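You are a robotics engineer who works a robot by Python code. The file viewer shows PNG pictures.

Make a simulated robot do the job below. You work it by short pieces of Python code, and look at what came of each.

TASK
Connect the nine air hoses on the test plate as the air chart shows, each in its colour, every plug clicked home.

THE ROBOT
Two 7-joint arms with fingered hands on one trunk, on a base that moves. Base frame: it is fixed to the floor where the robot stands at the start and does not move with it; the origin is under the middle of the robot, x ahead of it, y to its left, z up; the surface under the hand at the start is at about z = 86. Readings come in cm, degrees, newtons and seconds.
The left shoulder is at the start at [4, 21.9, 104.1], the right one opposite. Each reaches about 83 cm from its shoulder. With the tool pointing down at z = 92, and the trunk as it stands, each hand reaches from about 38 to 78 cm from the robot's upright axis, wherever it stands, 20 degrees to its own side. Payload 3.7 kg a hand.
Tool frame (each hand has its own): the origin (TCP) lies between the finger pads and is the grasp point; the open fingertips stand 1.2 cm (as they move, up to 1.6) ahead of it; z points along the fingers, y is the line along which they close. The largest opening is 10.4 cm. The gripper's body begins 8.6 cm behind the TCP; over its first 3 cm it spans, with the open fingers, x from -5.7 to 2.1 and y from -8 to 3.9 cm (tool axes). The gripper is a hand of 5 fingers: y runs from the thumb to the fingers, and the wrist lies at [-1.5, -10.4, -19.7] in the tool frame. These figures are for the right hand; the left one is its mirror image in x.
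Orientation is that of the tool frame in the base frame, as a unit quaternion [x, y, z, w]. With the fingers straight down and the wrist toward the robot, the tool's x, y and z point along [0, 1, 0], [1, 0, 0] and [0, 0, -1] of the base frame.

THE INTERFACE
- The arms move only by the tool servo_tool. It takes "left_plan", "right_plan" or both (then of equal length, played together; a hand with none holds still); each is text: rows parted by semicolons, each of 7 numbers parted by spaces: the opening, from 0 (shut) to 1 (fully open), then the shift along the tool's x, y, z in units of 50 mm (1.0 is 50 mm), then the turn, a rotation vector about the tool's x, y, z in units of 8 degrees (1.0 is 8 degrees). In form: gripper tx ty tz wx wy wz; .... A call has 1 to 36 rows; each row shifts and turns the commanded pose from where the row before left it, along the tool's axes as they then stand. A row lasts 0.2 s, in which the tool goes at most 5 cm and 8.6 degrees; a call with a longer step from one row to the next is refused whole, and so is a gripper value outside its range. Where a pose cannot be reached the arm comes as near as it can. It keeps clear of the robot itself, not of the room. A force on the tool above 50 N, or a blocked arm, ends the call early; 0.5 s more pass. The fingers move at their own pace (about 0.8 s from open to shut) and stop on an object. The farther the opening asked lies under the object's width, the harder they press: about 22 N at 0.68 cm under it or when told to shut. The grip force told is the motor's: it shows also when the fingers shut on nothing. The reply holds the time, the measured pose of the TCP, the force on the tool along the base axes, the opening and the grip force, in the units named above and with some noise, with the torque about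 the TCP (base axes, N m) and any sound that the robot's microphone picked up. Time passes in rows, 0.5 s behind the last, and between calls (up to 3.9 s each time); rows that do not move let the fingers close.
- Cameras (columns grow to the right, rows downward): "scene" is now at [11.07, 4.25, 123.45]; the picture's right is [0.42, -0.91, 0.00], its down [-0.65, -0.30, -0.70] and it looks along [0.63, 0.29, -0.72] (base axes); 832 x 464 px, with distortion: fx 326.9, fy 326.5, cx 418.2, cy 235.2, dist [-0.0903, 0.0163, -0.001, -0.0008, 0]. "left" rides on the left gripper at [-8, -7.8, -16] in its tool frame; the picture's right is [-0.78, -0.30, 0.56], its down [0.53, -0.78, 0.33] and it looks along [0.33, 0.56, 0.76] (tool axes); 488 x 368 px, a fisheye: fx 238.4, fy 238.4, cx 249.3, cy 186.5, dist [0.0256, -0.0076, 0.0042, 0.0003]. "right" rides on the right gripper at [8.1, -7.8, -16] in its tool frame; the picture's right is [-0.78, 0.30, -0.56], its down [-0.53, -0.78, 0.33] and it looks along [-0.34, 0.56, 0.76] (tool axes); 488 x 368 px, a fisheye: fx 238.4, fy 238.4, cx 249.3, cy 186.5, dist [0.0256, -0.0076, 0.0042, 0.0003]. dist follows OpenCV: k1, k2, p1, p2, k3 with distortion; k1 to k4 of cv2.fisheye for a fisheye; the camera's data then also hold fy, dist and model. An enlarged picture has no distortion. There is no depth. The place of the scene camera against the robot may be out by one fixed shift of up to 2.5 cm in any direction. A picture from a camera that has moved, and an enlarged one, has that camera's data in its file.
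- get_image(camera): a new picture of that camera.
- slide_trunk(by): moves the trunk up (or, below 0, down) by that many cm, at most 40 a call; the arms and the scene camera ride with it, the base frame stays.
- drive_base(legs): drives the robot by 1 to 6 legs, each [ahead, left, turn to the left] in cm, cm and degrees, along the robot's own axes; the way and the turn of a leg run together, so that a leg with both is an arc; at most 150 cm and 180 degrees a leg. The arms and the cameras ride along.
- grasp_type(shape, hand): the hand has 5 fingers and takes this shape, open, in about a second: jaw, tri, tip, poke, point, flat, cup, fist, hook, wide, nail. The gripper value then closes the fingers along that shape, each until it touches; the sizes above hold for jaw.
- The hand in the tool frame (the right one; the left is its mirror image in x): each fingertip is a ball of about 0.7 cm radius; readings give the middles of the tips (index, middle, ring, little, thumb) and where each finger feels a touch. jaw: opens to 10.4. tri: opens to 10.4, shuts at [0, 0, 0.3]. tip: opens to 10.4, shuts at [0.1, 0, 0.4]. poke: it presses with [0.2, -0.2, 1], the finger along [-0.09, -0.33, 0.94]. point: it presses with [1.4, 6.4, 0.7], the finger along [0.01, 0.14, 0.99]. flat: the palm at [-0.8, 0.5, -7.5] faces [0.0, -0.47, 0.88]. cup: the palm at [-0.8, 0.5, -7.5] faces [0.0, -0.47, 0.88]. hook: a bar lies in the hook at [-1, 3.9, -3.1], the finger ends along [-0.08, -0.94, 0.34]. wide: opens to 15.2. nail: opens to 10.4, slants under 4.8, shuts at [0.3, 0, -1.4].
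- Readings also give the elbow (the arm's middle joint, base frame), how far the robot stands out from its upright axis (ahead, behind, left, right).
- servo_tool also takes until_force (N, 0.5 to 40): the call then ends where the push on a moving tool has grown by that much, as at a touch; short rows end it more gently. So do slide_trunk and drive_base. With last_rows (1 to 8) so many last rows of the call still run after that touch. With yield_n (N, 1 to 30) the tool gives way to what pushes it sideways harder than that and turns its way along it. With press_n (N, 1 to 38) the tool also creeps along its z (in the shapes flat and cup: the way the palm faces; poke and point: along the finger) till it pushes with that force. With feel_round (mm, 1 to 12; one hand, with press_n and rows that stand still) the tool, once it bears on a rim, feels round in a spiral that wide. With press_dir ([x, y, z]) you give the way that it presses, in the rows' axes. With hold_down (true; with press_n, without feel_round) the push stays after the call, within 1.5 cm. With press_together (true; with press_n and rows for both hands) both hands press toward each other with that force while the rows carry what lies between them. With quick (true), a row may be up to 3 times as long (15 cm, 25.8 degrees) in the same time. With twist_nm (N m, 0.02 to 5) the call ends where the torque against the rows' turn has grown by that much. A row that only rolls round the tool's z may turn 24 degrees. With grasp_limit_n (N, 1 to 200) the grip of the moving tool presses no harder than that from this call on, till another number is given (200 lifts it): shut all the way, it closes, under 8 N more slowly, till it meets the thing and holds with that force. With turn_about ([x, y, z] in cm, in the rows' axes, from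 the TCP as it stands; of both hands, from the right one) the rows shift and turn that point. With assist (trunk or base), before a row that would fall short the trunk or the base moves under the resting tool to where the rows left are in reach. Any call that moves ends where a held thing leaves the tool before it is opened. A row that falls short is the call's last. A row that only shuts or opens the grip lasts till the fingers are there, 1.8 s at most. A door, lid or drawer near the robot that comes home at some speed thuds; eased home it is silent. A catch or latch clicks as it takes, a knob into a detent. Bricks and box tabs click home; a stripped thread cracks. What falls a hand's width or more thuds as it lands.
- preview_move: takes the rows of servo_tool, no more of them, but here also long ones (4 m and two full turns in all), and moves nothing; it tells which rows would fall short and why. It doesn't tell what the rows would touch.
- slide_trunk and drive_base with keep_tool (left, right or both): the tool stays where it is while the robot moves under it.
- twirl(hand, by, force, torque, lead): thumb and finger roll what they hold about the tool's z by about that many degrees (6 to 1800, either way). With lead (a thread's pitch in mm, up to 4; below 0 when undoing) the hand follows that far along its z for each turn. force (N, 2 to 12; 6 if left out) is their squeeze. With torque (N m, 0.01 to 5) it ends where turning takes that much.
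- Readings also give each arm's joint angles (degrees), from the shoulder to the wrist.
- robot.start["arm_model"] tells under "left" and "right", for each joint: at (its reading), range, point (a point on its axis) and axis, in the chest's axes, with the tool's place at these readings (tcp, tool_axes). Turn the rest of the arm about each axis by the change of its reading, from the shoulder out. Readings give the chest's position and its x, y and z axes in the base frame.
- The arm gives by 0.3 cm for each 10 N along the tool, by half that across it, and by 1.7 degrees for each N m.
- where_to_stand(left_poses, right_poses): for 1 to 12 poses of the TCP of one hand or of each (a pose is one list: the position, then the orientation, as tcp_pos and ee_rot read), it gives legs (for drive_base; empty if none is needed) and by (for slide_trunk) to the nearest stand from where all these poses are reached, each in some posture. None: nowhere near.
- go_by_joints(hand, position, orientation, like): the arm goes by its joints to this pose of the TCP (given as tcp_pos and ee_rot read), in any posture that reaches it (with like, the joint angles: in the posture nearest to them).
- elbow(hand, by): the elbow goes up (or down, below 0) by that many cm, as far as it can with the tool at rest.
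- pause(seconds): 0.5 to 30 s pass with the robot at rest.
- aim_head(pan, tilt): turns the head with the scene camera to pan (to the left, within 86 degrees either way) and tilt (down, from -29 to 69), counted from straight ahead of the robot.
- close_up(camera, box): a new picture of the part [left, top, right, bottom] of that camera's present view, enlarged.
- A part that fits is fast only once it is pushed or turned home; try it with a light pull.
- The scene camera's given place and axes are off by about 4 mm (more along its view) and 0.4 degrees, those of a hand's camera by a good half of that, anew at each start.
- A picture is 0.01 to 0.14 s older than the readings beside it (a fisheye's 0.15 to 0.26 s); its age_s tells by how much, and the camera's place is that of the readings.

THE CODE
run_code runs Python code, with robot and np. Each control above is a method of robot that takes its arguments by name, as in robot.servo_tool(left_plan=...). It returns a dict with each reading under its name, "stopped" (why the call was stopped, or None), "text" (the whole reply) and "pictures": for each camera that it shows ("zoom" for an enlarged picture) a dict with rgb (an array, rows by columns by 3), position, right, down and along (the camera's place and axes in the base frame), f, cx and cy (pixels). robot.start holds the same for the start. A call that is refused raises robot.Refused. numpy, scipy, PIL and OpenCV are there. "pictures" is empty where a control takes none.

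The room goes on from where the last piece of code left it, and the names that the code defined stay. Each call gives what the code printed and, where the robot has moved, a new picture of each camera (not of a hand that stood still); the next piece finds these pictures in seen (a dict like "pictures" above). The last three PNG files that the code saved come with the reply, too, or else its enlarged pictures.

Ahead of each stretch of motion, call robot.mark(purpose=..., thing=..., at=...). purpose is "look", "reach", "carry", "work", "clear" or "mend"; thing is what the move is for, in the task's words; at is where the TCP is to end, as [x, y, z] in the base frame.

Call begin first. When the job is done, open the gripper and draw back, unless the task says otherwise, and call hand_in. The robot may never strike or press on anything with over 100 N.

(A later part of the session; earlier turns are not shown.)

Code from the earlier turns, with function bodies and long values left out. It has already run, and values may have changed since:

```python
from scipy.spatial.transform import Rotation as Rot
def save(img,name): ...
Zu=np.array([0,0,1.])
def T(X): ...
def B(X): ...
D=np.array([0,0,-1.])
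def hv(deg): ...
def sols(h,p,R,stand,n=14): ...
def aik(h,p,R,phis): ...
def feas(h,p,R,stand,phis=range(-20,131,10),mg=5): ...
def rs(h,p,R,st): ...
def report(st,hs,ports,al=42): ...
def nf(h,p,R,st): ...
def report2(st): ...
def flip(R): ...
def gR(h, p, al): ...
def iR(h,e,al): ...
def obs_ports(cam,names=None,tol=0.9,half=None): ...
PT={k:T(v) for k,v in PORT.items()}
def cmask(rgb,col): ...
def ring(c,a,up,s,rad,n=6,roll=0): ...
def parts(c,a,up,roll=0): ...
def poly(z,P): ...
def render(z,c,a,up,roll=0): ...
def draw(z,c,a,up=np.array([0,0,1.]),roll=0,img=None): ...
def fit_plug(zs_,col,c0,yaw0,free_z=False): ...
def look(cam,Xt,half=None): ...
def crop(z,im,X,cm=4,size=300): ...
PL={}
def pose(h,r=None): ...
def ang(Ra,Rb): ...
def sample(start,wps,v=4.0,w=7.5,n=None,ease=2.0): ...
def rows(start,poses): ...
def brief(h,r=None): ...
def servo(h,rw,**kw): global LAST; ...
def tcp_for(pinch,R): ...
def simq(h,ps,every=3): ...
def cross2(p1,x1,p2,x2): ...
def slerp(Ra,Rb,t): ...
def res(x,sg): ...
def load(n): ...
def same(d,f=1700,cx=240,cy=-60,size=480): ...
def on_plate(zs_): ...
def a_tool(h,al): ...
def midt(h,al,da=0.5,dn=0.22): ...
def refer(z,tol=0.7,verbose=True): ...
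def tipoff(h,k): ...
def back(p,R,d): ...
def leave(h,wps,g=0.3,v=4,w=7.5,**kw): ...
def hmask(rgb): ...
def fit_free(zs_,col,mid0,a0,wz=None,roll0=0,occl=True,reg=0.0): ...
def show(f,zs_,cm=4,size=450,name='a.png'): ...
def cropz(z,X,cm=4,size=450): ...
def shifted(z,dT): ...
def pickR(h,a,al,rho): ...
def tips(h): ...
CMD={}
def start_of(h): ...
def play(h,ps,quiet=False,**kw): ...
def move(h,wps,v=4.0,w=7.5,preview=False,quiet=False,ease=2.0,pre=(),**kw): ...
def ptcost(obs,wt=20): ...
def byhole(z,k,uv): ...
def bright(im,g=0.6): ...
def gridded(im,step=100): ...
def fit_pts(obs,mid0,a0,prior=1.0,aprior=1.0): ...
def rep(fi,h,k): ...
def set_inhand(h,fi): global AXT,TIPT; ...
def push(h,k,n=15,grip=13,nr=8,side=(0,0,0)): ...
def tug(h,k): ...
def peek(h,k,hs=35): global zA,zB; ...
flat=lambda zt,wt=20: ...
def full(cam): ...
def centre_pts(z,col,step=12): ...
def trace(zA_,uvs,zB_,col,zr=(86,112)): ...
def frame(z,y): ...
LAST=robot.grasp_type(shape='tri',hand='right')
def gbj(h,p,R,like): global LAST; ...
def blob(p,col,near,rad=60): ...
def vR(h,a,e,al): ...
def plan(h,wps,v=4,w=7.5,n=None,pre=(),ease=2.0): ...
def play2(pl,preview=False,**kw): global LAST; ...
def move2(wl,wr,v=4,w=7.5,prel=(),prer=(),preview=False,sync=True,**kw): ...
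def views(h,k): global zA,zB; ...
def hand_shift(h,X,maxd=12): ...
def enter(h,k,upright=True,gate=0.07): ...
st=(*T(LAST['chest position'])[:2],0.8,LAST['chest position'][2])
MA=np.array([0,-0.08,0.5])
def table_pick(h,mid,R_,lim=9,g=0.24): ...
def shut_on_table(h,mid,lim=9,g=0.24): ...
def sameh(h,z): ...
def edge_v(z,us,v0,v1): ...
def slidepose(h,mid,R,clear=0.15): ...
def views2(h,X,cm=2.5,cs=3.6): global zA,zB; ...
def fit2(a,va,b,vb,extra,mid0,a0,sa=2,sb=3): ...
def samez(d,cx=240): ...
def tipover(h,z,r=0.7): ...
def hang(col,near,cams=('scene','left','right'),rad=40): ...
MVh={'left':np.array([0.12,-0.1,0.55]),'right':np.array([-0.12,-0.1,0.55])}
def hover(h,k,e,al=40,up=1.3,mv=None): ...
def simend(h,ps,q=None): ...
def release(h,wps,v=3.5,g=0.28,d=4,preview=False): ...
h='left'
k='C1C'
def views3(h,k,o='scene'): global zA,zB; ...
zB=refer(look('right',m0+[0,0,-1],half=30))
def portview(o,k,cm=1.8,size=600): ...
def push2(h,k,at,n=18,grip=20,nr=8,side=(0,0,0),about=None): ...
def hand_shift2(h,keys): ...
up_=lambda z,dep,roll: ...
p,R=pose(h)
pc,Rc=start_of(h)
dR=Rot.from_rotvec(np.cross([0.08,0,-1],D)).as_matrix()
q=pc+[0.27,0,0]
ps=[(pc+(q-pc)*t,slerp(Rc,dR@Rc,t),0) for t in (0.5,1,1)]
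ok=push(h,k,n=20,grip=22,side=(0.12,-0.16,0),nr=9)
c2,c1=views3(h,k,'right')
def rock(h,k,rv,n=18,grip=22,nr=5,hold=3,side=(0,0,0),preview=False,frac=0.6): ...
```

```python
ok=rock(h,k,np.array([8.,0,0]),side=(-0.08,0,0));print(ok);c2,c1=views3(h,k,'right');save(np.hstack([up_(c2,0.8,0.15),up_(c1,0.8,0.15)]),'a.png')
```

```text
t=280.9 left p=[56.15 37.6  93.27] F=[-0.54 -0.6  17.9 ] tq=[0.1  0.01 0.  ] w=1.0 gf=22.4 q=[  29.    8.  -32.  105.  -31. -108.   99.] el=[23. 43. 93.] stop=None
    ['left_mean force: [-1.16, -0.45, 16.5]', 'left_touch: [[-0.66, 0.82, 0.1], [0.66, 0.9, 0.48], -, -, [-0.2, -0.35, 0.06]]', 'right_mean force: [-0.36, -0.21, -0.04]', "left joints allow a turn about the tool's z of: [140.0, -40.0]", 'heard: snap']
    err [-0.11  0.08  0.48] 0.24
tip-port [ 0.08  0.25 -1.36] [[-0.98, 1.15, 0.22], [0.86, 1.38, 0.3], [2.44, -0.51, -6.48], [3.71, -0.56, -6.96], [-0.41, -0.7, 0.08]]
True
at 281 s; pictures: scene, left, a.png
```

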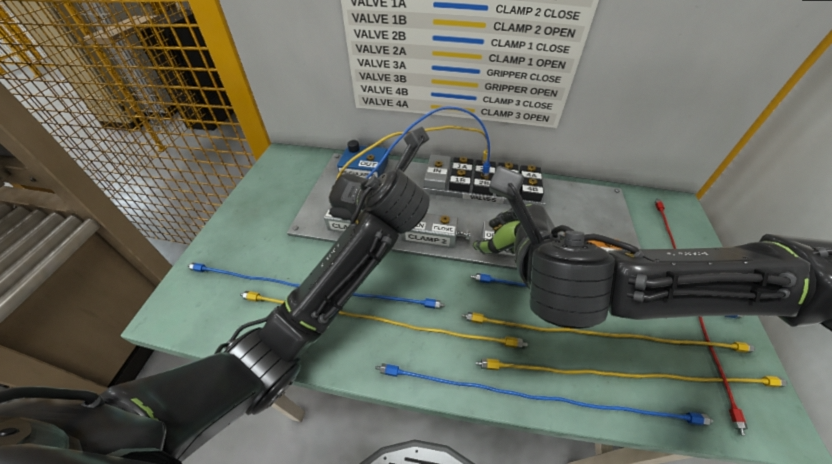

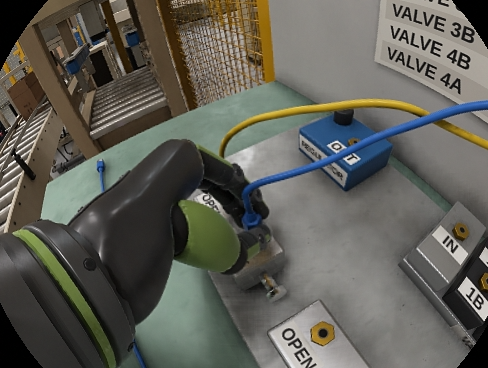

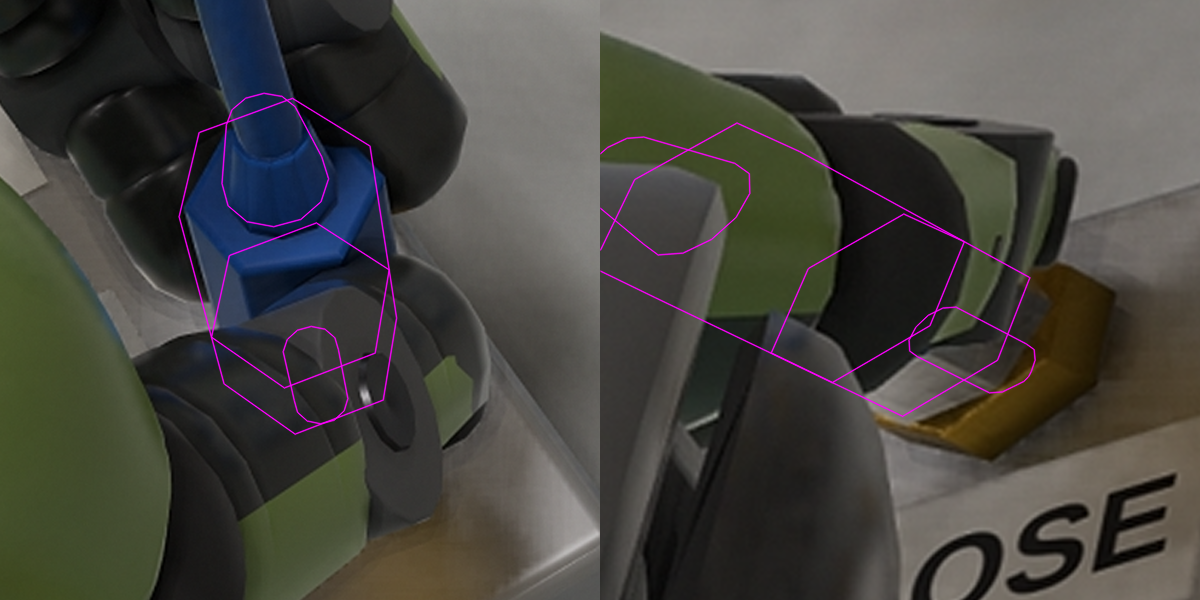

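```python
def tug(h,k,nr=6):
    p,R=start_of(h);up=(R.T@Zu).tolist()
    play(h,[(p,R,0)]*nr,press_n=2,press_dir=up);print('tip-port',tipoff(h,k));return T(LAST[h+'_force'])[2]
tug(h,k)
zs=refer(look('scene',[39.4,67.7,86.7],half=45))
f=fit_plug([zs],'b',np.array([39.4,67.7]),90);print(f['mid'],f['yaw'],f['cost']);show(f,[zs])
```

```text
t=282.4 left p=[56.29 37.57 93.83] F=[-2.42 -1.21 -3.3 ] tq=[-0.04  0.05 -0.01] w=0.89 gf=21.6 q=[  30.    7.  -31.  106.  -31. -110.   98.] el=[23. 43. 94.] stop=None
    ['left_mean force: [-1.14, -1.0, 2.03]', 'left_touch: [[-0.67, 0.79, 0.12], [0.8, 0.83, 0.42], -, -, [-0.05, -0.33, 0.25]]', 'right_mean force: [0.1, 0.28, -0.26]', "left joints allow a turn about the tool's z of: [350.0, -30.0]"]
    err [-0.15  0.03 -0.56] 1.42
tip-port [ 0.15  0.21 -0.8 ]
[39.4  67.8  86.72] 91.27369404432882 -5.964125985282347
at 282 s; pictures: scene, left, a.png
```

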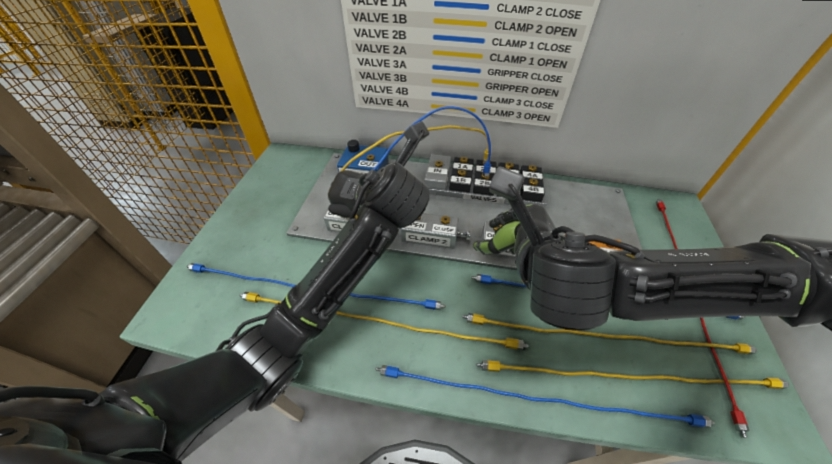

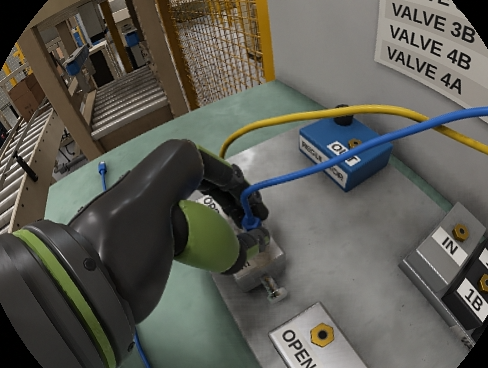

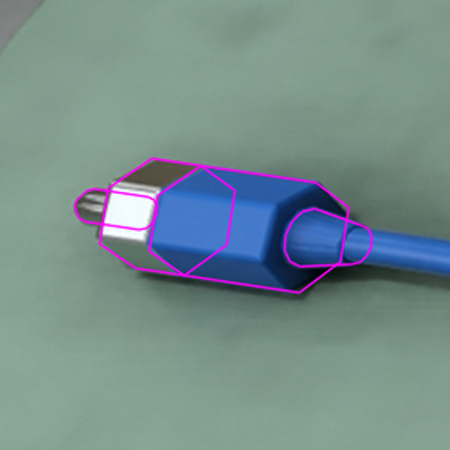

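```python
mid=np.array([39.2,67.3,86.72]);a=hv(91);Rp=pickR('left',a,45,10);pg=slidepose('left',mid,Rp,clear=0.3);print(pg)
p,R=pose(h)
wps=[((48,42,99.5),slerp(R,Rp,0.15),0.3),((43,58,96),slerp(R,Rp,0.7),0.3),(pg+[0,0,2.0],Rp,0.3)]
ps=release(h,wps,preview=True);simq(h,ps)
```

```text
[39.26 66.85 87.64]
19 rows: ['every row is in reach', 'left fingertips at the last pose, as now bent (base frame): [[25.1, 73.5, 89.1], [24.8, 74.8, 90.3], [23.0, 70.5, 96.0], [22.6, 71.0, 97.1], [23.2, 73.5, 89.3]]']
0 True [  30.    7.  -31.  105.  -31. -110.   98.] [23. 43. 93.]
3 True [  31.    6.  -29.  110.  -33. -114.   92.] [24. 42. 93.]
6 True [  22.    3.  -19.  129.  -44. -114.   58.] [19. 41. 91.]
9 True [  17.   15.  -14.  134.  -32. -111.   41.] [17. 48. 91.]
12 True [   8.   29.   -6.  135.  -19. -102.   29.] [12. 55. 92.]
15 True [ -9.  42.   3. 133. -10. -85.  22.] [ 4. 61. 96.]
18 True [-24.  49.   8. 128. -10. -70.  19.] [ -1.  64. 100.]
at 282 s; pictures: scene
```

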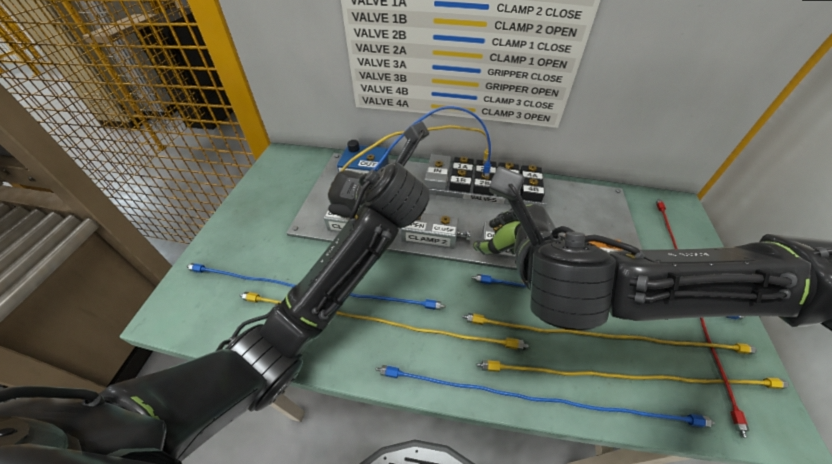

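```python
CMD.pop(h,None);p,R=pose(h)
robot.mark(purpose='clear',thing='blue plug in CLAMP 1 CLOSE',at=B(back(p,R,4)).round(1).tolist())
ps=[(p,R,0.28)]*2+sample((p,R,0.28),[(back(p,R,3.5),R,0.28),(np.array([49.5,42,98.5]),slerp(R,Rp,0.15),0.3),(np.array([44,58,95.5]),slerp(R,Rp,0.7),0.3),(pg+[0,0,2.0],Rp,0.3)],3.5,7.5)
robot.mark(purpose='reach',thing='blue hose plug',at=B(pg).round(1).tolist())
play(h,ps,grasp_limit_n=3)
zl=look('left',mid,half=36);c2=cropz(zl,B(mid),2.5,600);save(gridded(bright(c2['rgb'])),'a.png')
f=fit_plug([zl],'b',mid[:2],91);print(f['mid'],f['yaw'],f['cost'])
```

```text
t=287.6 left p=[39.22 66.63 89.7 ] F=[0.52 0.5  0.3 ] tq=[0.01 0.02 0.01] w=2.97 gf=0.1 q=[-24.  45.  10. 129. -10. -69.  15.] el=[-2. 63. 99.] stop=None
    ["left joints allow a turn about the tool's z of: [170.0, -360.0]"]
    err [ 0.04  0.22 -0.06] 0.76
[39.42 67.63 86.72] 89.80637784164344 -2.9546302501793917
at 288 s; pictures: scene, left, a.png
```

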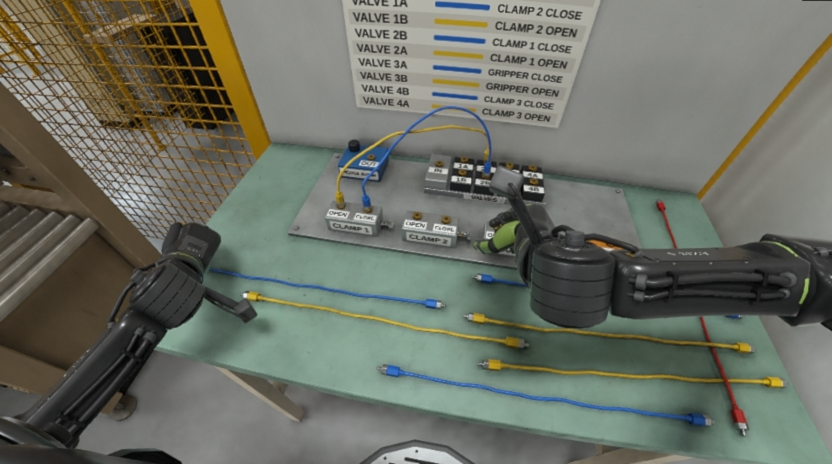

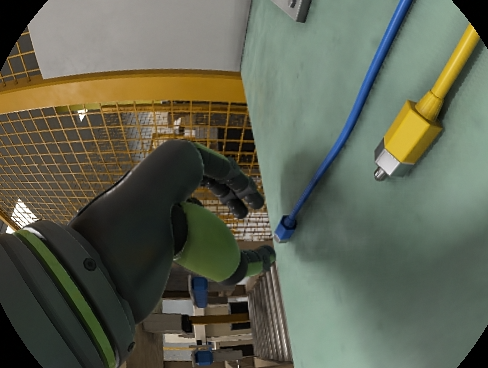

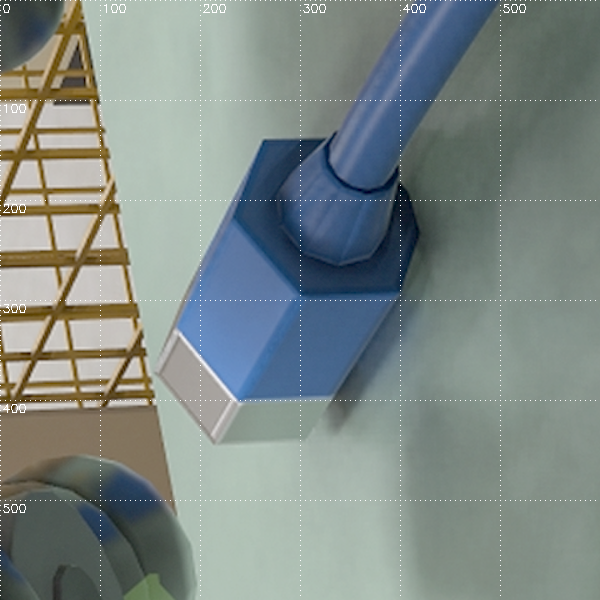

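```python
def slide_out(h,mid,Rp,dv,clear=0.3):
    p,R=pose(h);pc,_=start_of(h);pg=slidepose(h,mid,Rp,clear)+(pc-p)*0.7
    move(h,[(pg,Rp,0.3)],v=1.0,until_force=3,ease=1,quiet=True);print(tips(h))
    pc,Rc=start_of(h);play(h,[(pc,Rc,0)],grasp_limit_n=3);print(tips(h),LAST[h+'_fingertips'])
    if LAST[h+'_grip_width']<0.15: print('nothing in the fingers');return False
    pe=pc+np.array(dv,float);robot.mark(purpose='carry',thing='hose plug to the table edge',at=B(pe).round(1).tolist())
    move(h,[(pe,Rc,0)],v=1.6);print(tips(h),LAST[h+'_fingertips']);return True
mid=np.array([39.4,67.7,86.72])
ok=slide_out(h,mid,Rp,[0,9.3,0.05])
p,R=pose(h);zl=look('left',p+R@MA,half=40);save(samez(zl)['rgb'],'a.png')
```

```text
[[41.82 67.07 87.2 ]
 [41.56 68.21 88.44]
 [37.1  67.43 87.11]]
t=290.2 left p=[39.39 67.26 87.72] F=[ 0.14  0.17 -0.2 ] tq=[0.02 0.01 0.02] w=0.9 gf=3.4 q=[-23.  44.   8. 125. -12. -66.  16.] el=[-2. 62. 98.] stop=None
    ['left_mean force: [-0.04, 0.31, 0.36]', 'left_touch: [-, [0.47, 0.25, 1.18], -, -, [-0.33, -0.91, 0.58]]', 'right_mean force: [-0.15, -0.09, -0.03]', "left joints allow a turn about the tool's z of: [160.0, -360.0]"]
    err [ 0.09  0.14 -0.12] 0.66
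[[40.64 66.9  87.03]
 [39.79 68.16 88.15]
 [37.96 67.41 87.23]] [[-0.91, 1.09, 0.37], [0.88, 0.48, 0.38], [2.55, -0.67, -5.58], [3.6, -0.82, -6.19], [-0.03, -1.5, 0.27]]
t=292.6 left p=[39.6  76.59 87.52] F=[ 0.29 -0.06  0.6 ] tq=[ 0.    0.   -0.01] w=0.0 gf=3.4 q=[-30.  50.  20. 114.  -2. -51.  15.] el=[ -3.  64. 102.] stop=stopped in row 8 (left hand): the held thing left the tool; the commanded pose is now the measured one
    ["left joints allow a turn about the tool's z of: [160.0, -360.0]", 'stopped in row 8 (left hand): the held thing left the tool; the commanded pose is now the measured one']
    err [-0.12  0.12  0.13] 0.66
[[40.12 76.25 86.7 ]
 [39.76 77.38 87.97]
 [38.86 76.77 87.17]] [[-0.88, 0.35, 0.4], [0.85, 0.25, 0.26], [2.55, -0.67, -5.58], [3.71, -0.78, -6.24], [-0.01, -0.79, 0.28]]
at 293 s; pictures: scene, left, a.png
```

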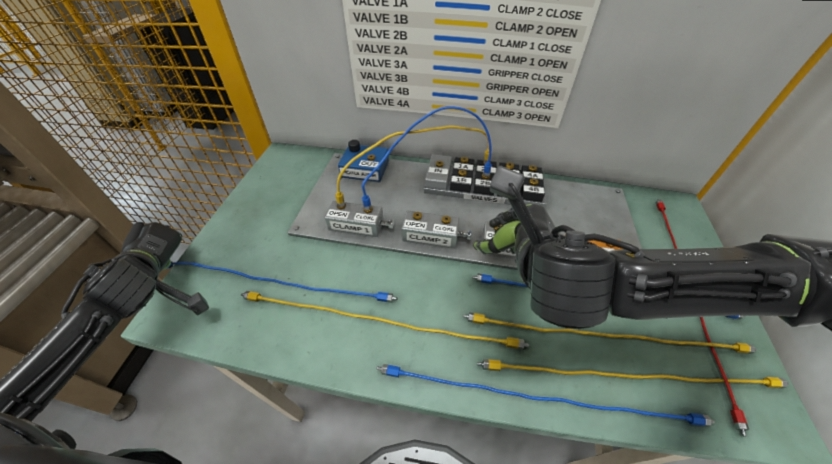

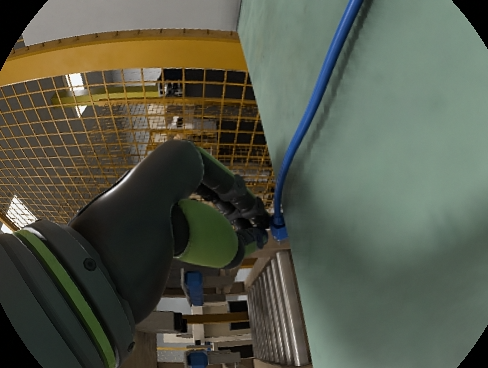

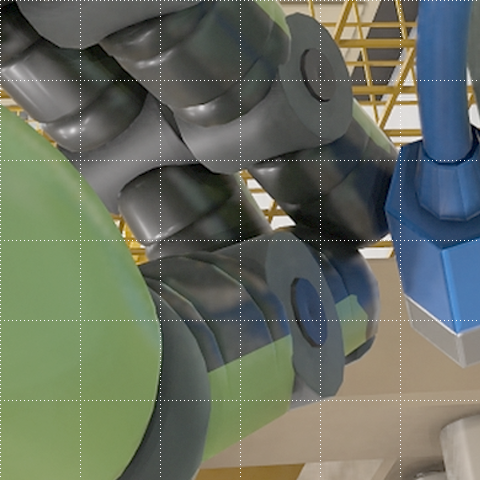

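```python
c2,c1=views2(h,[39.4,76.6,85.1]);edge1=c2
```

```text
at 293 s; pictures: a.png
```

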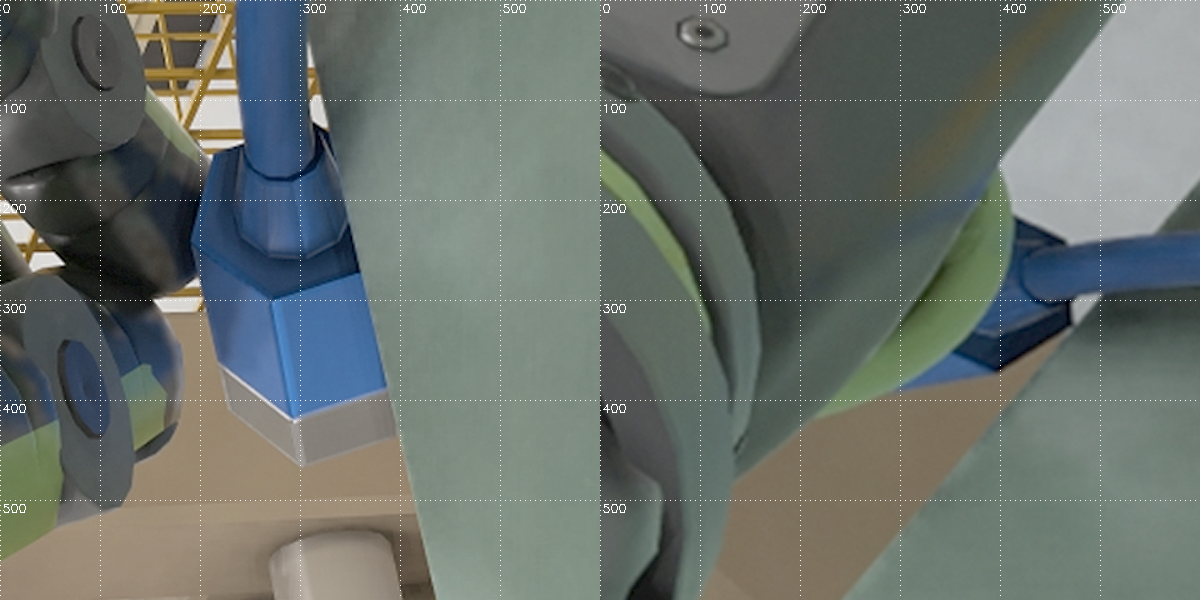

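```python
va1=[(317,123),(214,156),(191,244),(272,300)];ex1=[(edge1,-.78,-3,(295,420),2),(edge1,0,-3,(303,466),2),(edge1,-.78,-2,(221,366),2),(edge1,0,-2,(229,410),2)]
fi=fit2(edge1,va1,None,[],ex1,[39.4,76.6,85.1],[0,1,-.35]);print(fi['mid']);rep(fi,h,'1A')
f2=fit2(edge1,va1,c1,[(354,349),(400,372),(471,325),(470,243)],ex1,[39.4,76.6,85.1],[0,1,-.35]);print(f2['mid']);rep(f2,h,'1A')
```

```text
[39.12 76.05 85.24]
cost 5.2 axis [-0.1   0.94 -0.33] | tool mid [-1.9  -0.9   1.15] axis [ 0.45 -0.15  0.88] | tip-port [-37.06  57.71  -7.21]
[39.34 76.5  85.09]
cost 85.0 axis [-0.12  0.94 -0.32] | tool mid [-1.71 -0.71  1.6 ] axis [ 0.46 -0.16  0.87] | tip-port [-36.88  58.16  -7.33]
at 293 s; pictures: none, as the robot has not moved
```

```python
m_=np.array([39.2,76.25,85.2]);a=np.array([-0.1,0.94,-0.33]);a/=np.linalg.norm(a)
Rg=pickR(h,a,44,3);MV=np.array([0.07,0.05,0.57]);pg=m_-Rg@MV;print(pg,rs(h,pg,Rg,st))
robot.mark(purpose='reach',thing='blue hose plug',at=B(pg).round(1).tolist())
p,R=pose(h)
move(h,[((p+pg)/2+[0,0.5,0.2],slerp(R,Rg,0.8),0.3),(pg,Rg,0.3)],v=1.2,w=6,until_force=3,ease=1,pre=(0.3,0.3),grasp_limit_n=13);print(tips(h))
c2,c1=views2(h,m_);p,R=pose(h);print(R.T@(m_-p))
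```

```text
[39.17 75.92 85.67] neg -20..100 pos 40..100
t=295.9 left p=[39.01 75.78 85.53] F=[-0.42 -0.52 -0.4 ] tq=[-0.   -0.01  0.02] w=3.15 gf=0.0 q=[-29.  58.  22. 108.  26. -56.  14.] el=[ -1.  67. 105.] stop=None
    ["left joints allow a turn about the tool's z of: [120.0, -230.0]"]
    err [0.16 0.15 0.14] 0.16
[[41.38 75.5  84.89]
 [41.19 77.06 85.69]
 [36.58 75.67 85.14]]
[0.25 0.23 0.51]
at 296 s; pictures: scene, left, a.png
```

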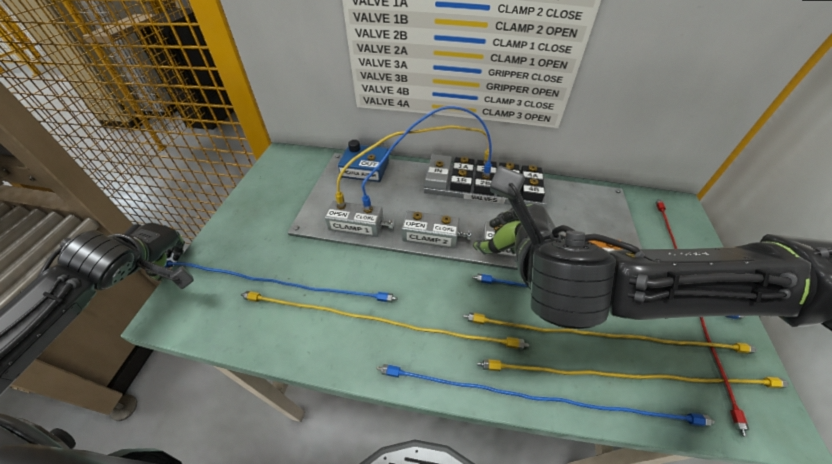

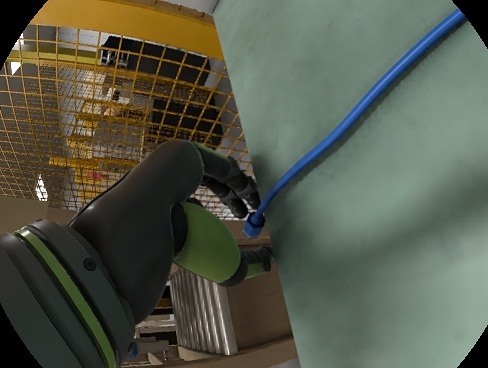

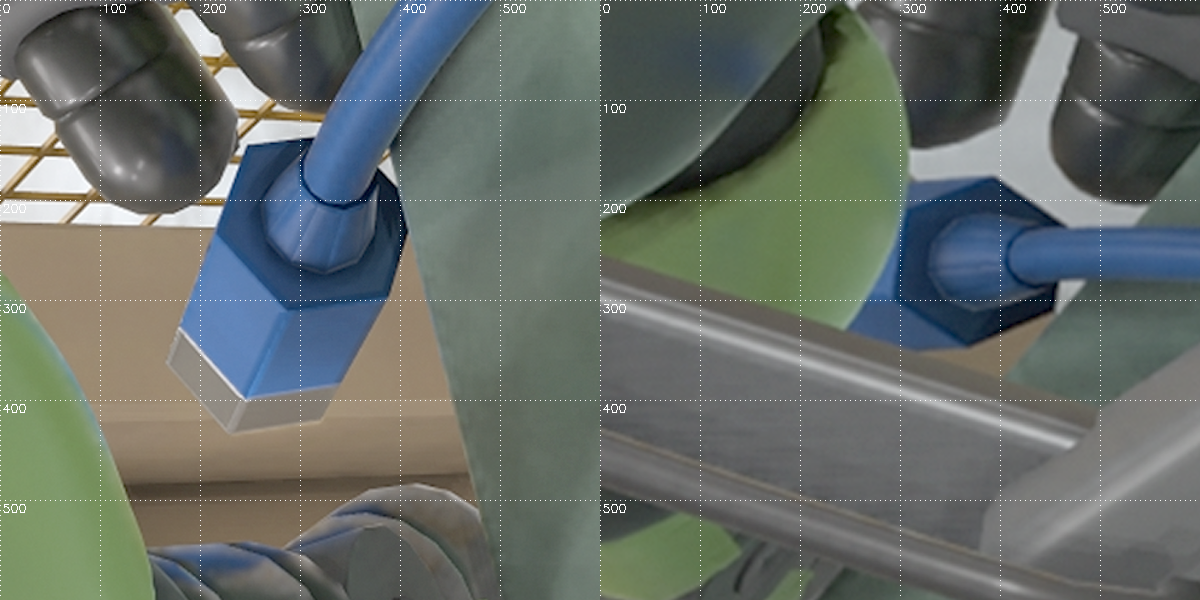

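```python
va=[(247,144),(212,235),(285,311),(387,298)];ex=[(c2,-.78,-2,(244,400),2),(c2,0,-2,(230,434),2),(c2,-.78,-1,(180,328),2),(c2,0,-1,(166,362),2),(c2,-.78,-3,(339,384),2),(c2,0,-3,(321,421),2)]
fi=fit2(c2,va,None,[],ex,m_,a);print(fi['mid']);rep(fi,h,'1A')
f2=fit2(c2,va,c1,[(397,177),(310,207),(294,298),(367,346),(455,311),(465,228)],ex,m_,a);print(f2['mid']);rep(f2,h,'1A')
f3=fit2(c2,va,edge1,va1,ex,m_,a);print(f3['mid']);rep(f3,h,'1A')
save(np.hstack([tipover(h,c2),tipover(h,cropz(zB,B(m_),5,600))]),'a.png')
```

```text
[39.09 75.79 85.63]
cost 2.3 axis [-0.    0.94 -0.33] | tool mid [ 0.05  0.09 -0.09] axis [0.69 0.1  0.72] | tip-port [-36.87  57.46  -6.81]
[39.48 76.7  85.05]
cost 52.9 axis [-0.04  0.95 -0.32] | tool mid [0.54 0.56 0.84] axis [0.7  0.06 0.71] | tip-port [-36.56  58.37  -7.38]
[39.42 76.56 85.14]
cost 55.3 axis [-0.03  0.95 -0.31] | tool mid [0.46 0.48 0.7 ] axis [0.7  0.07 0.71] | tip-port [-36.59  58.24  -7.27]
at 296 s; pictures: a.png
```

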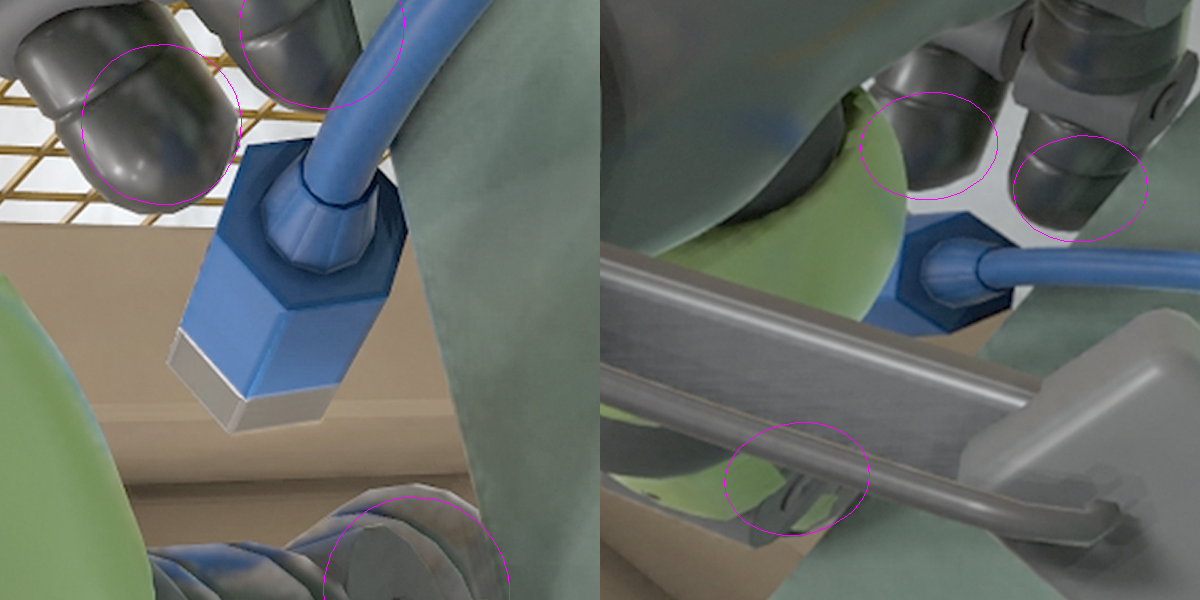

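```python
zs=refer(look('scene',[40.5,31,86.7],half=45));f=fit_plug([zs],'b',np.array([40.5,31.0]),-89);print(f['mid'],f['yaw'],f['cost'],f['mid']-PL[('L2',1)]['mid'])
zs=look('scene',[39,73,86],half=60);print(edge_v(zs,[33,35,44,46],70,78));zl=look('left',[39,73.8,86],half=70);print(edge_v(zl,[35,36,42.5,44],70,78))
```

```text
[40.33 30.53 86.72] -87.77982320572883 -3.3065581604615266 [-0.18  8.58 -0.08]
[73.86, 73.82, 73.26, 73.88]
[73.52, 72.98, 72.04, 73.58]
at 296 s; pictures: 841_zoom.png, 843_zoom.png, 845_zoom.png
```

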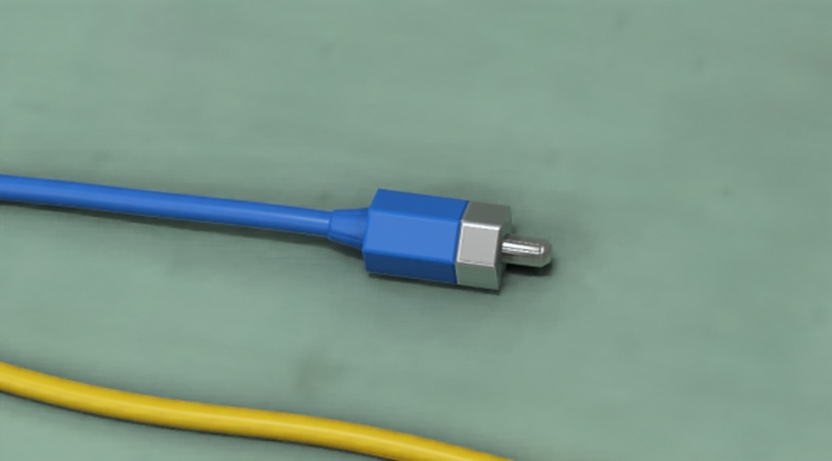

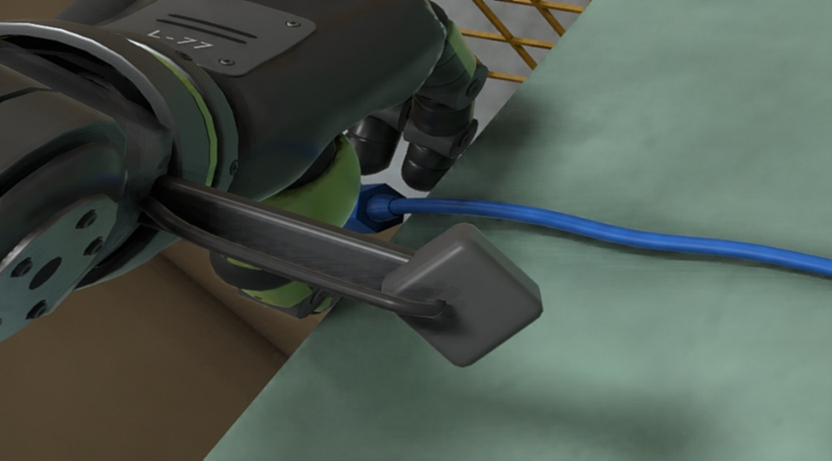

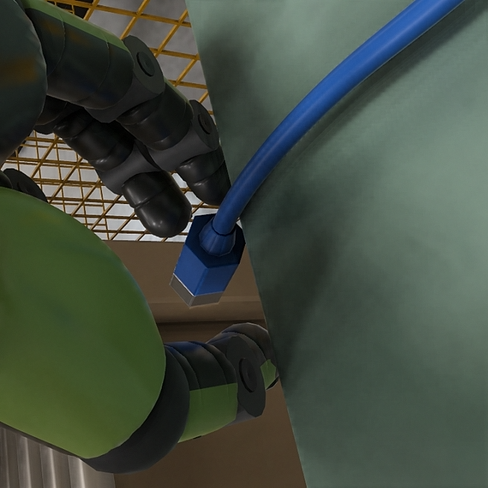

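```python
pc,Rc=start_of(h);q=pc+Rc@np.array([0.1,0.2,-0.37])
play(h,[(q,Rc,0.28),(q,Rc,0.2),(q,Rc,0)],grasp_limit_n=13);print(LAST['left_fingertips'])
p,R=pose(h);zl=look('left',p+R@MA,half=40);save(tipover(h,samez(zl)),'a.png')
```

```text
t=297.7 left p=[39.23 75.79 86.06] F=[ 0.1  -0.02  0.1 ] tq=[ 0.02 -0.   -0.02] w=1.33 gf=9.0 q=[-29.  59.  23. 109.  26. -56.  14.] el=[ -1.  67. 105.] stop=None
    ['left_mean force: [-0.14, 0.07, -0.27]', 'left_touch: [[-0.72, 0.84, 0.38], [0.53, 0.69, 1.0], -, -, [-0.18, -0.64, 0.29]]', 'right_mean force: [-0.16, -0.27, -0.02]', "left joints allow a turn about the tool's z of: [120.0, -230.0]"]
    err [ 0.13  0.08 -0.  ] 0.16
[[-0.91, 1.14, 0.41], [0.94, 1.02, 0.2], [2.33, -0.66, -6.33], [3.64, -0.64, -6.82], [-0.02, -1.06, 0.11]]
at 298 s; pictures: scene, left, a.png
```

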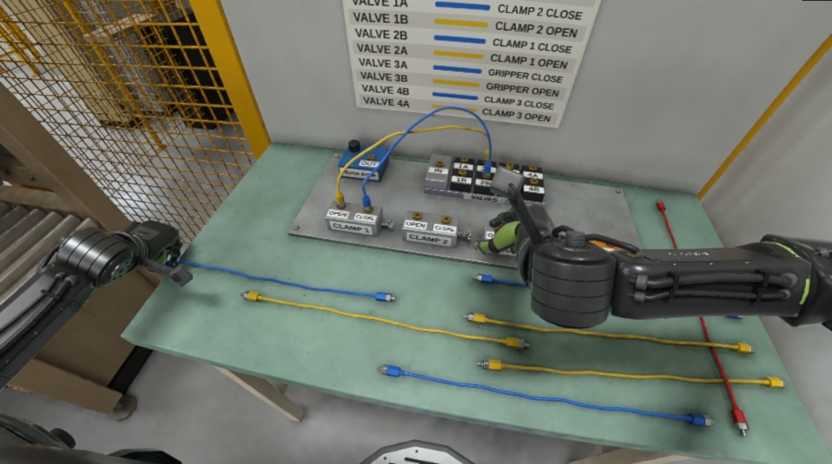

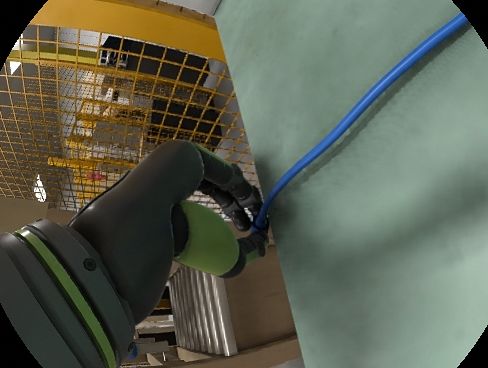

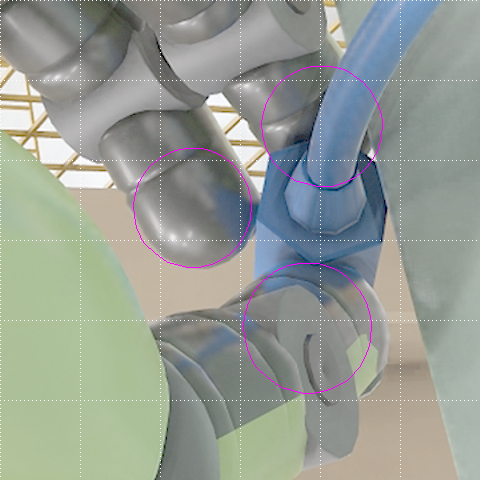

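```python
c2,c1=views2(h,m_,2.0,4)
```

```text
at 298 s; pictures: a.png
```

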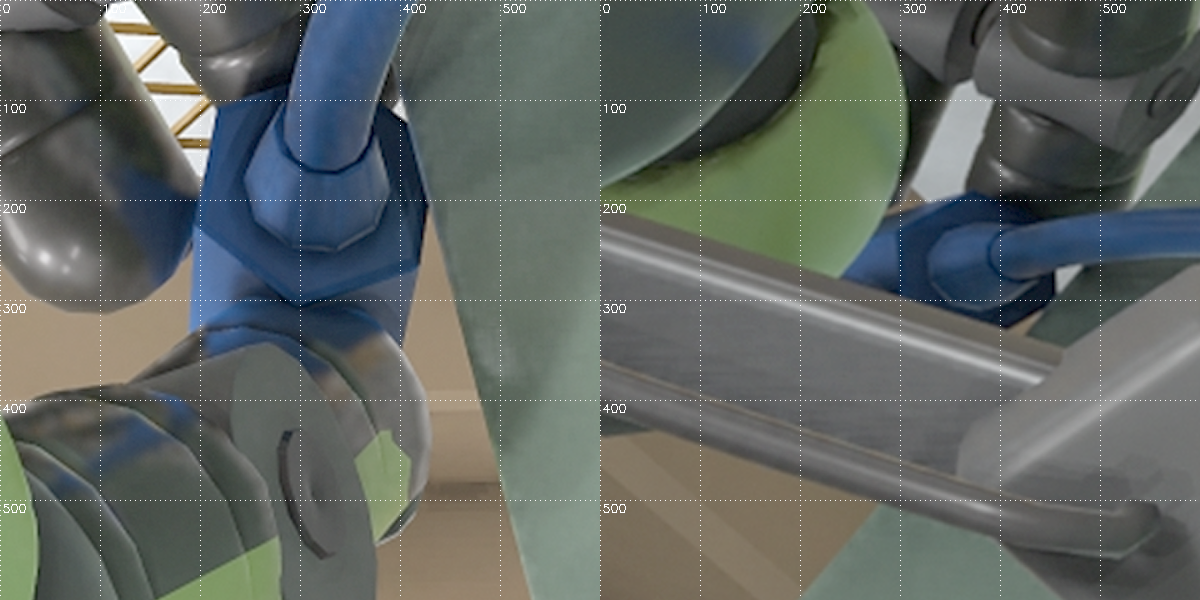

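```python
p,R=start_of(h);Rh=vR(h,[0,0.1,-1],hv(-80),42);ph=np.array([46.5,37,129.5])
for w1,w2 in [((41,68,98),(47,52,112)),((43,68,97),(52,52,110)),((44,68,97),(54,50,108)),((45,66,96),(54,46,108)),((42,66,96),(50,46,106))]:
    wl=[(p+[0,0.3,3],R,0),(np.array(w1,float),slerp(R,Rh,0.45),0),(np.array(w2,float),slerp(R,Rh,0.95),0),(ph,Rh,0)]
    ps=move(h,wl,v=3,w=6,preview=True,ease=4);print(w1,w2,simend(h,ps))
```

```text
25 rows: ['every row is in reach', 'left fingertips at the last pose, as now bent (base frame): [[38.8, 45.8, 129.8], [37.9, 47.1, 128.9], [34.5, 51.3, 133.3], [34.0, 52.5, 133.1], [36.4, 45.7, 129.4]]']
(41, 68, 98) (47, 52, 112) (True, array([-11., 125.,  41., 111., 120., -50.,  66.]), 22, array([ 11.,  65., 138.]))
26 rows: ['every row is in reach', 'left fingertips at the last pose, as now bent (base frame): [[38.8, 45.8, 129.8], [38.0, 47.1, 128.9], [34.6, 51.2, 133.3], [34.1, 52.5, 133.1], [36.4, 45.7, 129.4]]']
(43, 68, 97) (52, 52, 110) (True, array([ -6., 129.,  33., 111., 125., -45.,  62.]), 18, array([  9.,  64., 140.]))
27 rows: ['every row is in reach', 'left fingertips at the last pose, as now bent (base frame): [[38.8, 45.8, 129.8], [38.0, 47.1, 128.9], [34.6, 51.2, 133.3], [34.1, 52.5, 133.1], [36.4, 45.7, 129.4]]']
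(44, 68, 97) (54, 50, 108) (True, array([ -7., 128.,  35., 111., 124., -46.,  63.]), 19, array([ 10.,  64., 140.]))
27 rows: ['every row is in reach', 'left fingertips at the last pose, as now bent (base frame): [[38.8, 45.8, 129.8], [37.9, 47.1, 128.9], [34.5, 51.2, 133.3], [34.0, 52.5, 133.1], [36.4, 45.7, 129.4]]']
(45, 66, 96) (54, 46, 108) (True, array([  83.,   44.,  -23.,  111.,   78., -107.,   74.]), 8, array([ 29.,  61., 119.]))
27 rows: ['every row is in reach', 'left fingertips at the last pose, as now bent (base frame): [[38.8, 45.8, 129.8], [38.0, 47.1, 128.9], [34.5, 51.3, 133.3], [34.0, 52.5, 133.1], [36.4, 45.7, 129.4]]']
(42, 66, 96) (50, 46, 106) (True, array([  84.,   46.,  -25.,  111.,   79., -105.,   75.]), 10, array([ 28.,  62., 119.]))
at 298 s; pictures: scene
```

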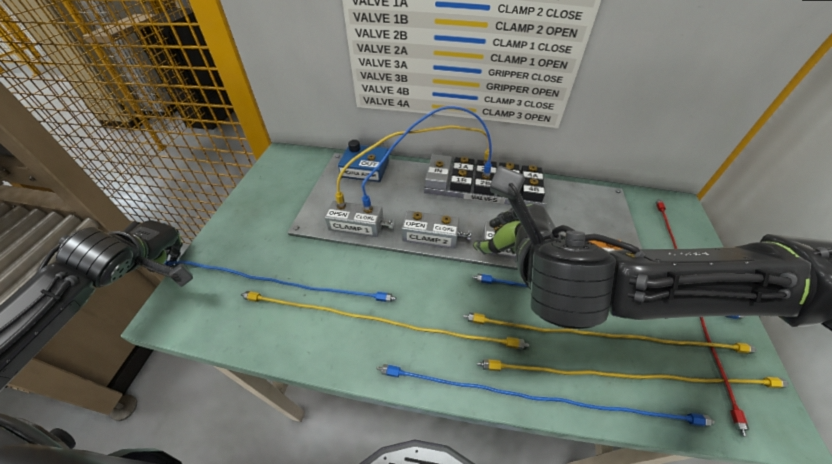

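```python
wl=[(p+[0,0.3,3],R,0),(np.array([42,66,96.5]),slerp(R,Rh,0.45),0),(np.array([49,45.5,106.5]),slerp(R,Rh,0.95),0),(ph,Rh,0)]
print(simend(h,plan(h,wl,3,6,ease=4)))
robot.mark(purpose='carry',thing='blue hose',at=B(ph).round(1).tolist())
move(h,wl,v=3,w=6,ease=4);print(LAST['left_fingertips'])
```

```text
(True, array([  84.,   46.,  -25.,  111.,   80., -104.,   75.]), 11, array([ 28.,  62., 119.]))
t=303.9 left p=[ 46.5   37.01 129.56] F=[-0.12  0.85 -0.8 ] tq=[ 0.04 -0.02 -0.01] w=0.83 gf=12.3 q=[  88.   50.  -31.  111.   83. -100.   76.] el=[ 27.  63. 121.] stop=None
    ['left_touch: [[-0.72, 0.67, 0.37], [0.54, 0.66, 1.08], -, -, [-0.35, -0.6, 0.33]]', "left joints allow a turn about the tool's z of: [150.0, -130.0]"]
    err [-0.   -0.01 -0.06] 0.29
[[-0.84, 1.08, 0.36], [0.91, 0.81, 0.34], [2.56, -0.5, -6.55], [3.76, -0.51, -7.11], [-0.07, -1.1, 0.25]]
at 304 s; pictures: scene, left
```

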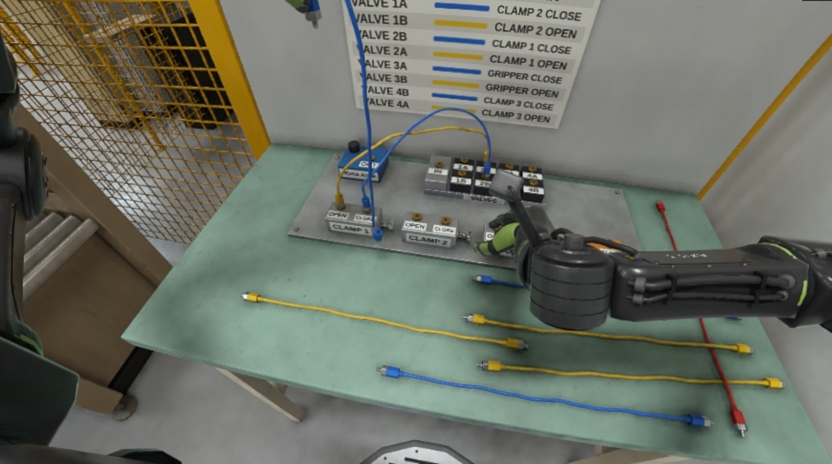

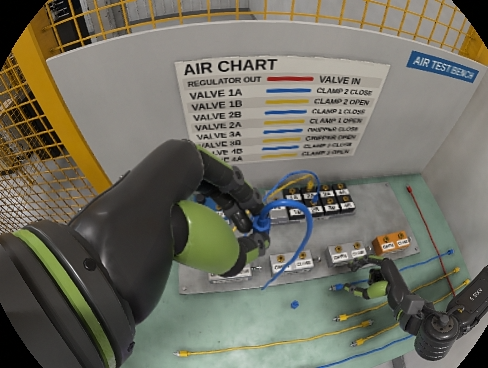

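```python
f,Z=hang('b',[46.8,31.5,94.3],('scene','right','left'),rad=22)
```

```text
[array([405., 251.]), array([117., 307.])]
rough [43.13 27.33 98.01]
mid [44.82 27.55 92.91] axis [-0.52 -0.84 -0.12] cost 2.4872388079043173
at 311 s; pictures: a.png
```

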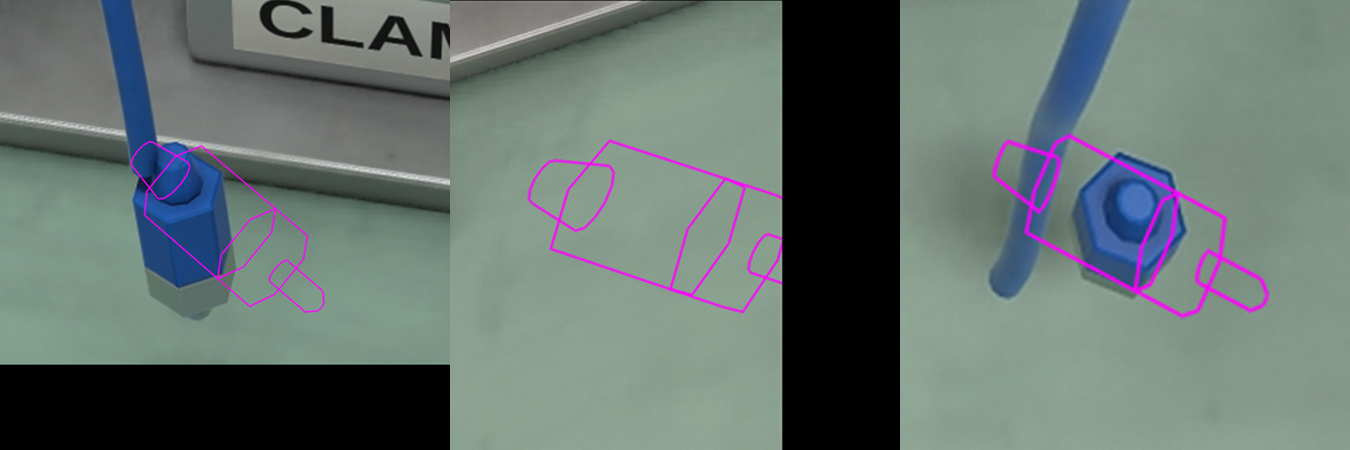

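```python
def spots(col,near,n=3,rad=30):
    out=[]
    for i in range(n):
        s_=full('scene');out.append(blob(s_,col,near,rad))
    print(out)
spots('b',[45.5,30,94.3])
f,Z=hang('b',[45.5,30,94.3],('scene','right','left'),rad=25)
```

```text
[array([367., 245.]), array([392., 243.]), array([395., 248.])]
[array([370., 250.]), array([ 94., 308.])]
rough [45.09 33.73 93.62]
mid [45.49 33.2  93.48] axis [ 0.24  0.58 -0.78] cost 5.6402196229334205
at 319 s; pictures: a.png
```

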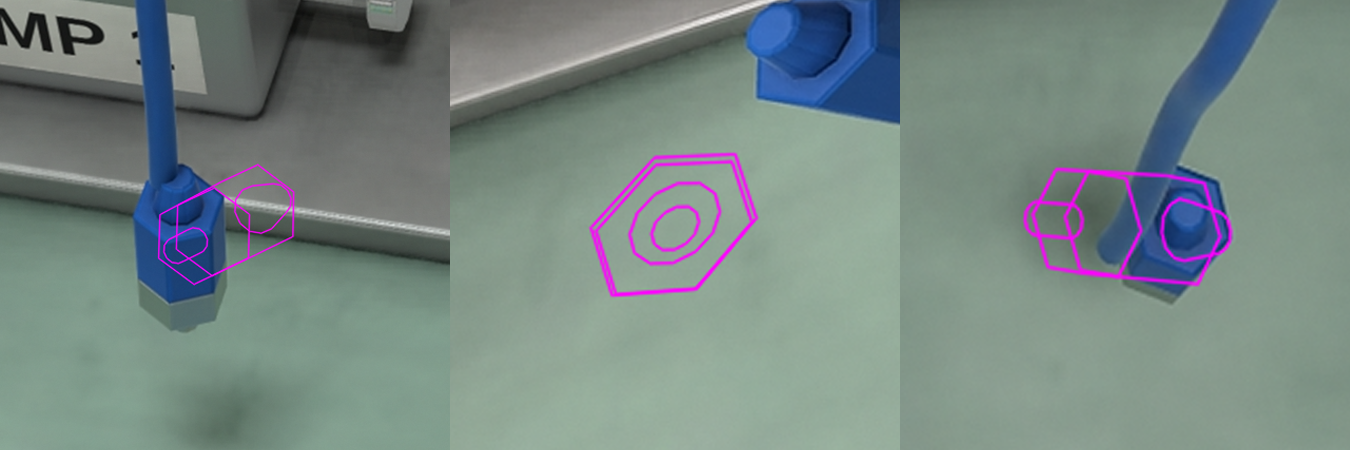

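```python
def settle(col,near,tol=1.5,maxn=60,rad=30):
    hist=[]
    for i in range(maxn):
        s_=full('scene');hist.append(blob(s_,col,near,rad))
        if len(hist)>=5 and np.ptp(np.array(hist[-5:]),axis=0).max()<=tol: break
    print(len(hist),[tuple(int(v) for v in x) for x in hist[::3]],hist[-1])
settle('b',[45.5,31,93.3],maxn=40)
```

```text
7 [(381, 248), (382, 247), (382, 247)] [382. 247.]
at 324 s; pictures: none, as the robot has not moved
```

```python
f,Z=hang('b',[45.5,31,93.3],('scene','right','left'),rad=20)
p,R=pose('left');X=p+R@MVh['left'];za=look('left',X,half=36);zb=look('scene',X,half=40)
cL=cropz(za,B(X),2.5,600);cS=cropz(zb,B(X),3.6,600);save(np.hstack([gridded(bright(cL['rgb'],.7)),gridded(bright(cS['rgb'],.7))]),'b.png')
```

```text
[array([382., 247.]), array([104., 298.])]
rough [45.84 31.82 94.06]
mid [45.81 31.78 93.51] axis [ 0.04  0.02 -1.  ] cost -12.790314273490635
at 324 s; pictures: a.png, b.png
```

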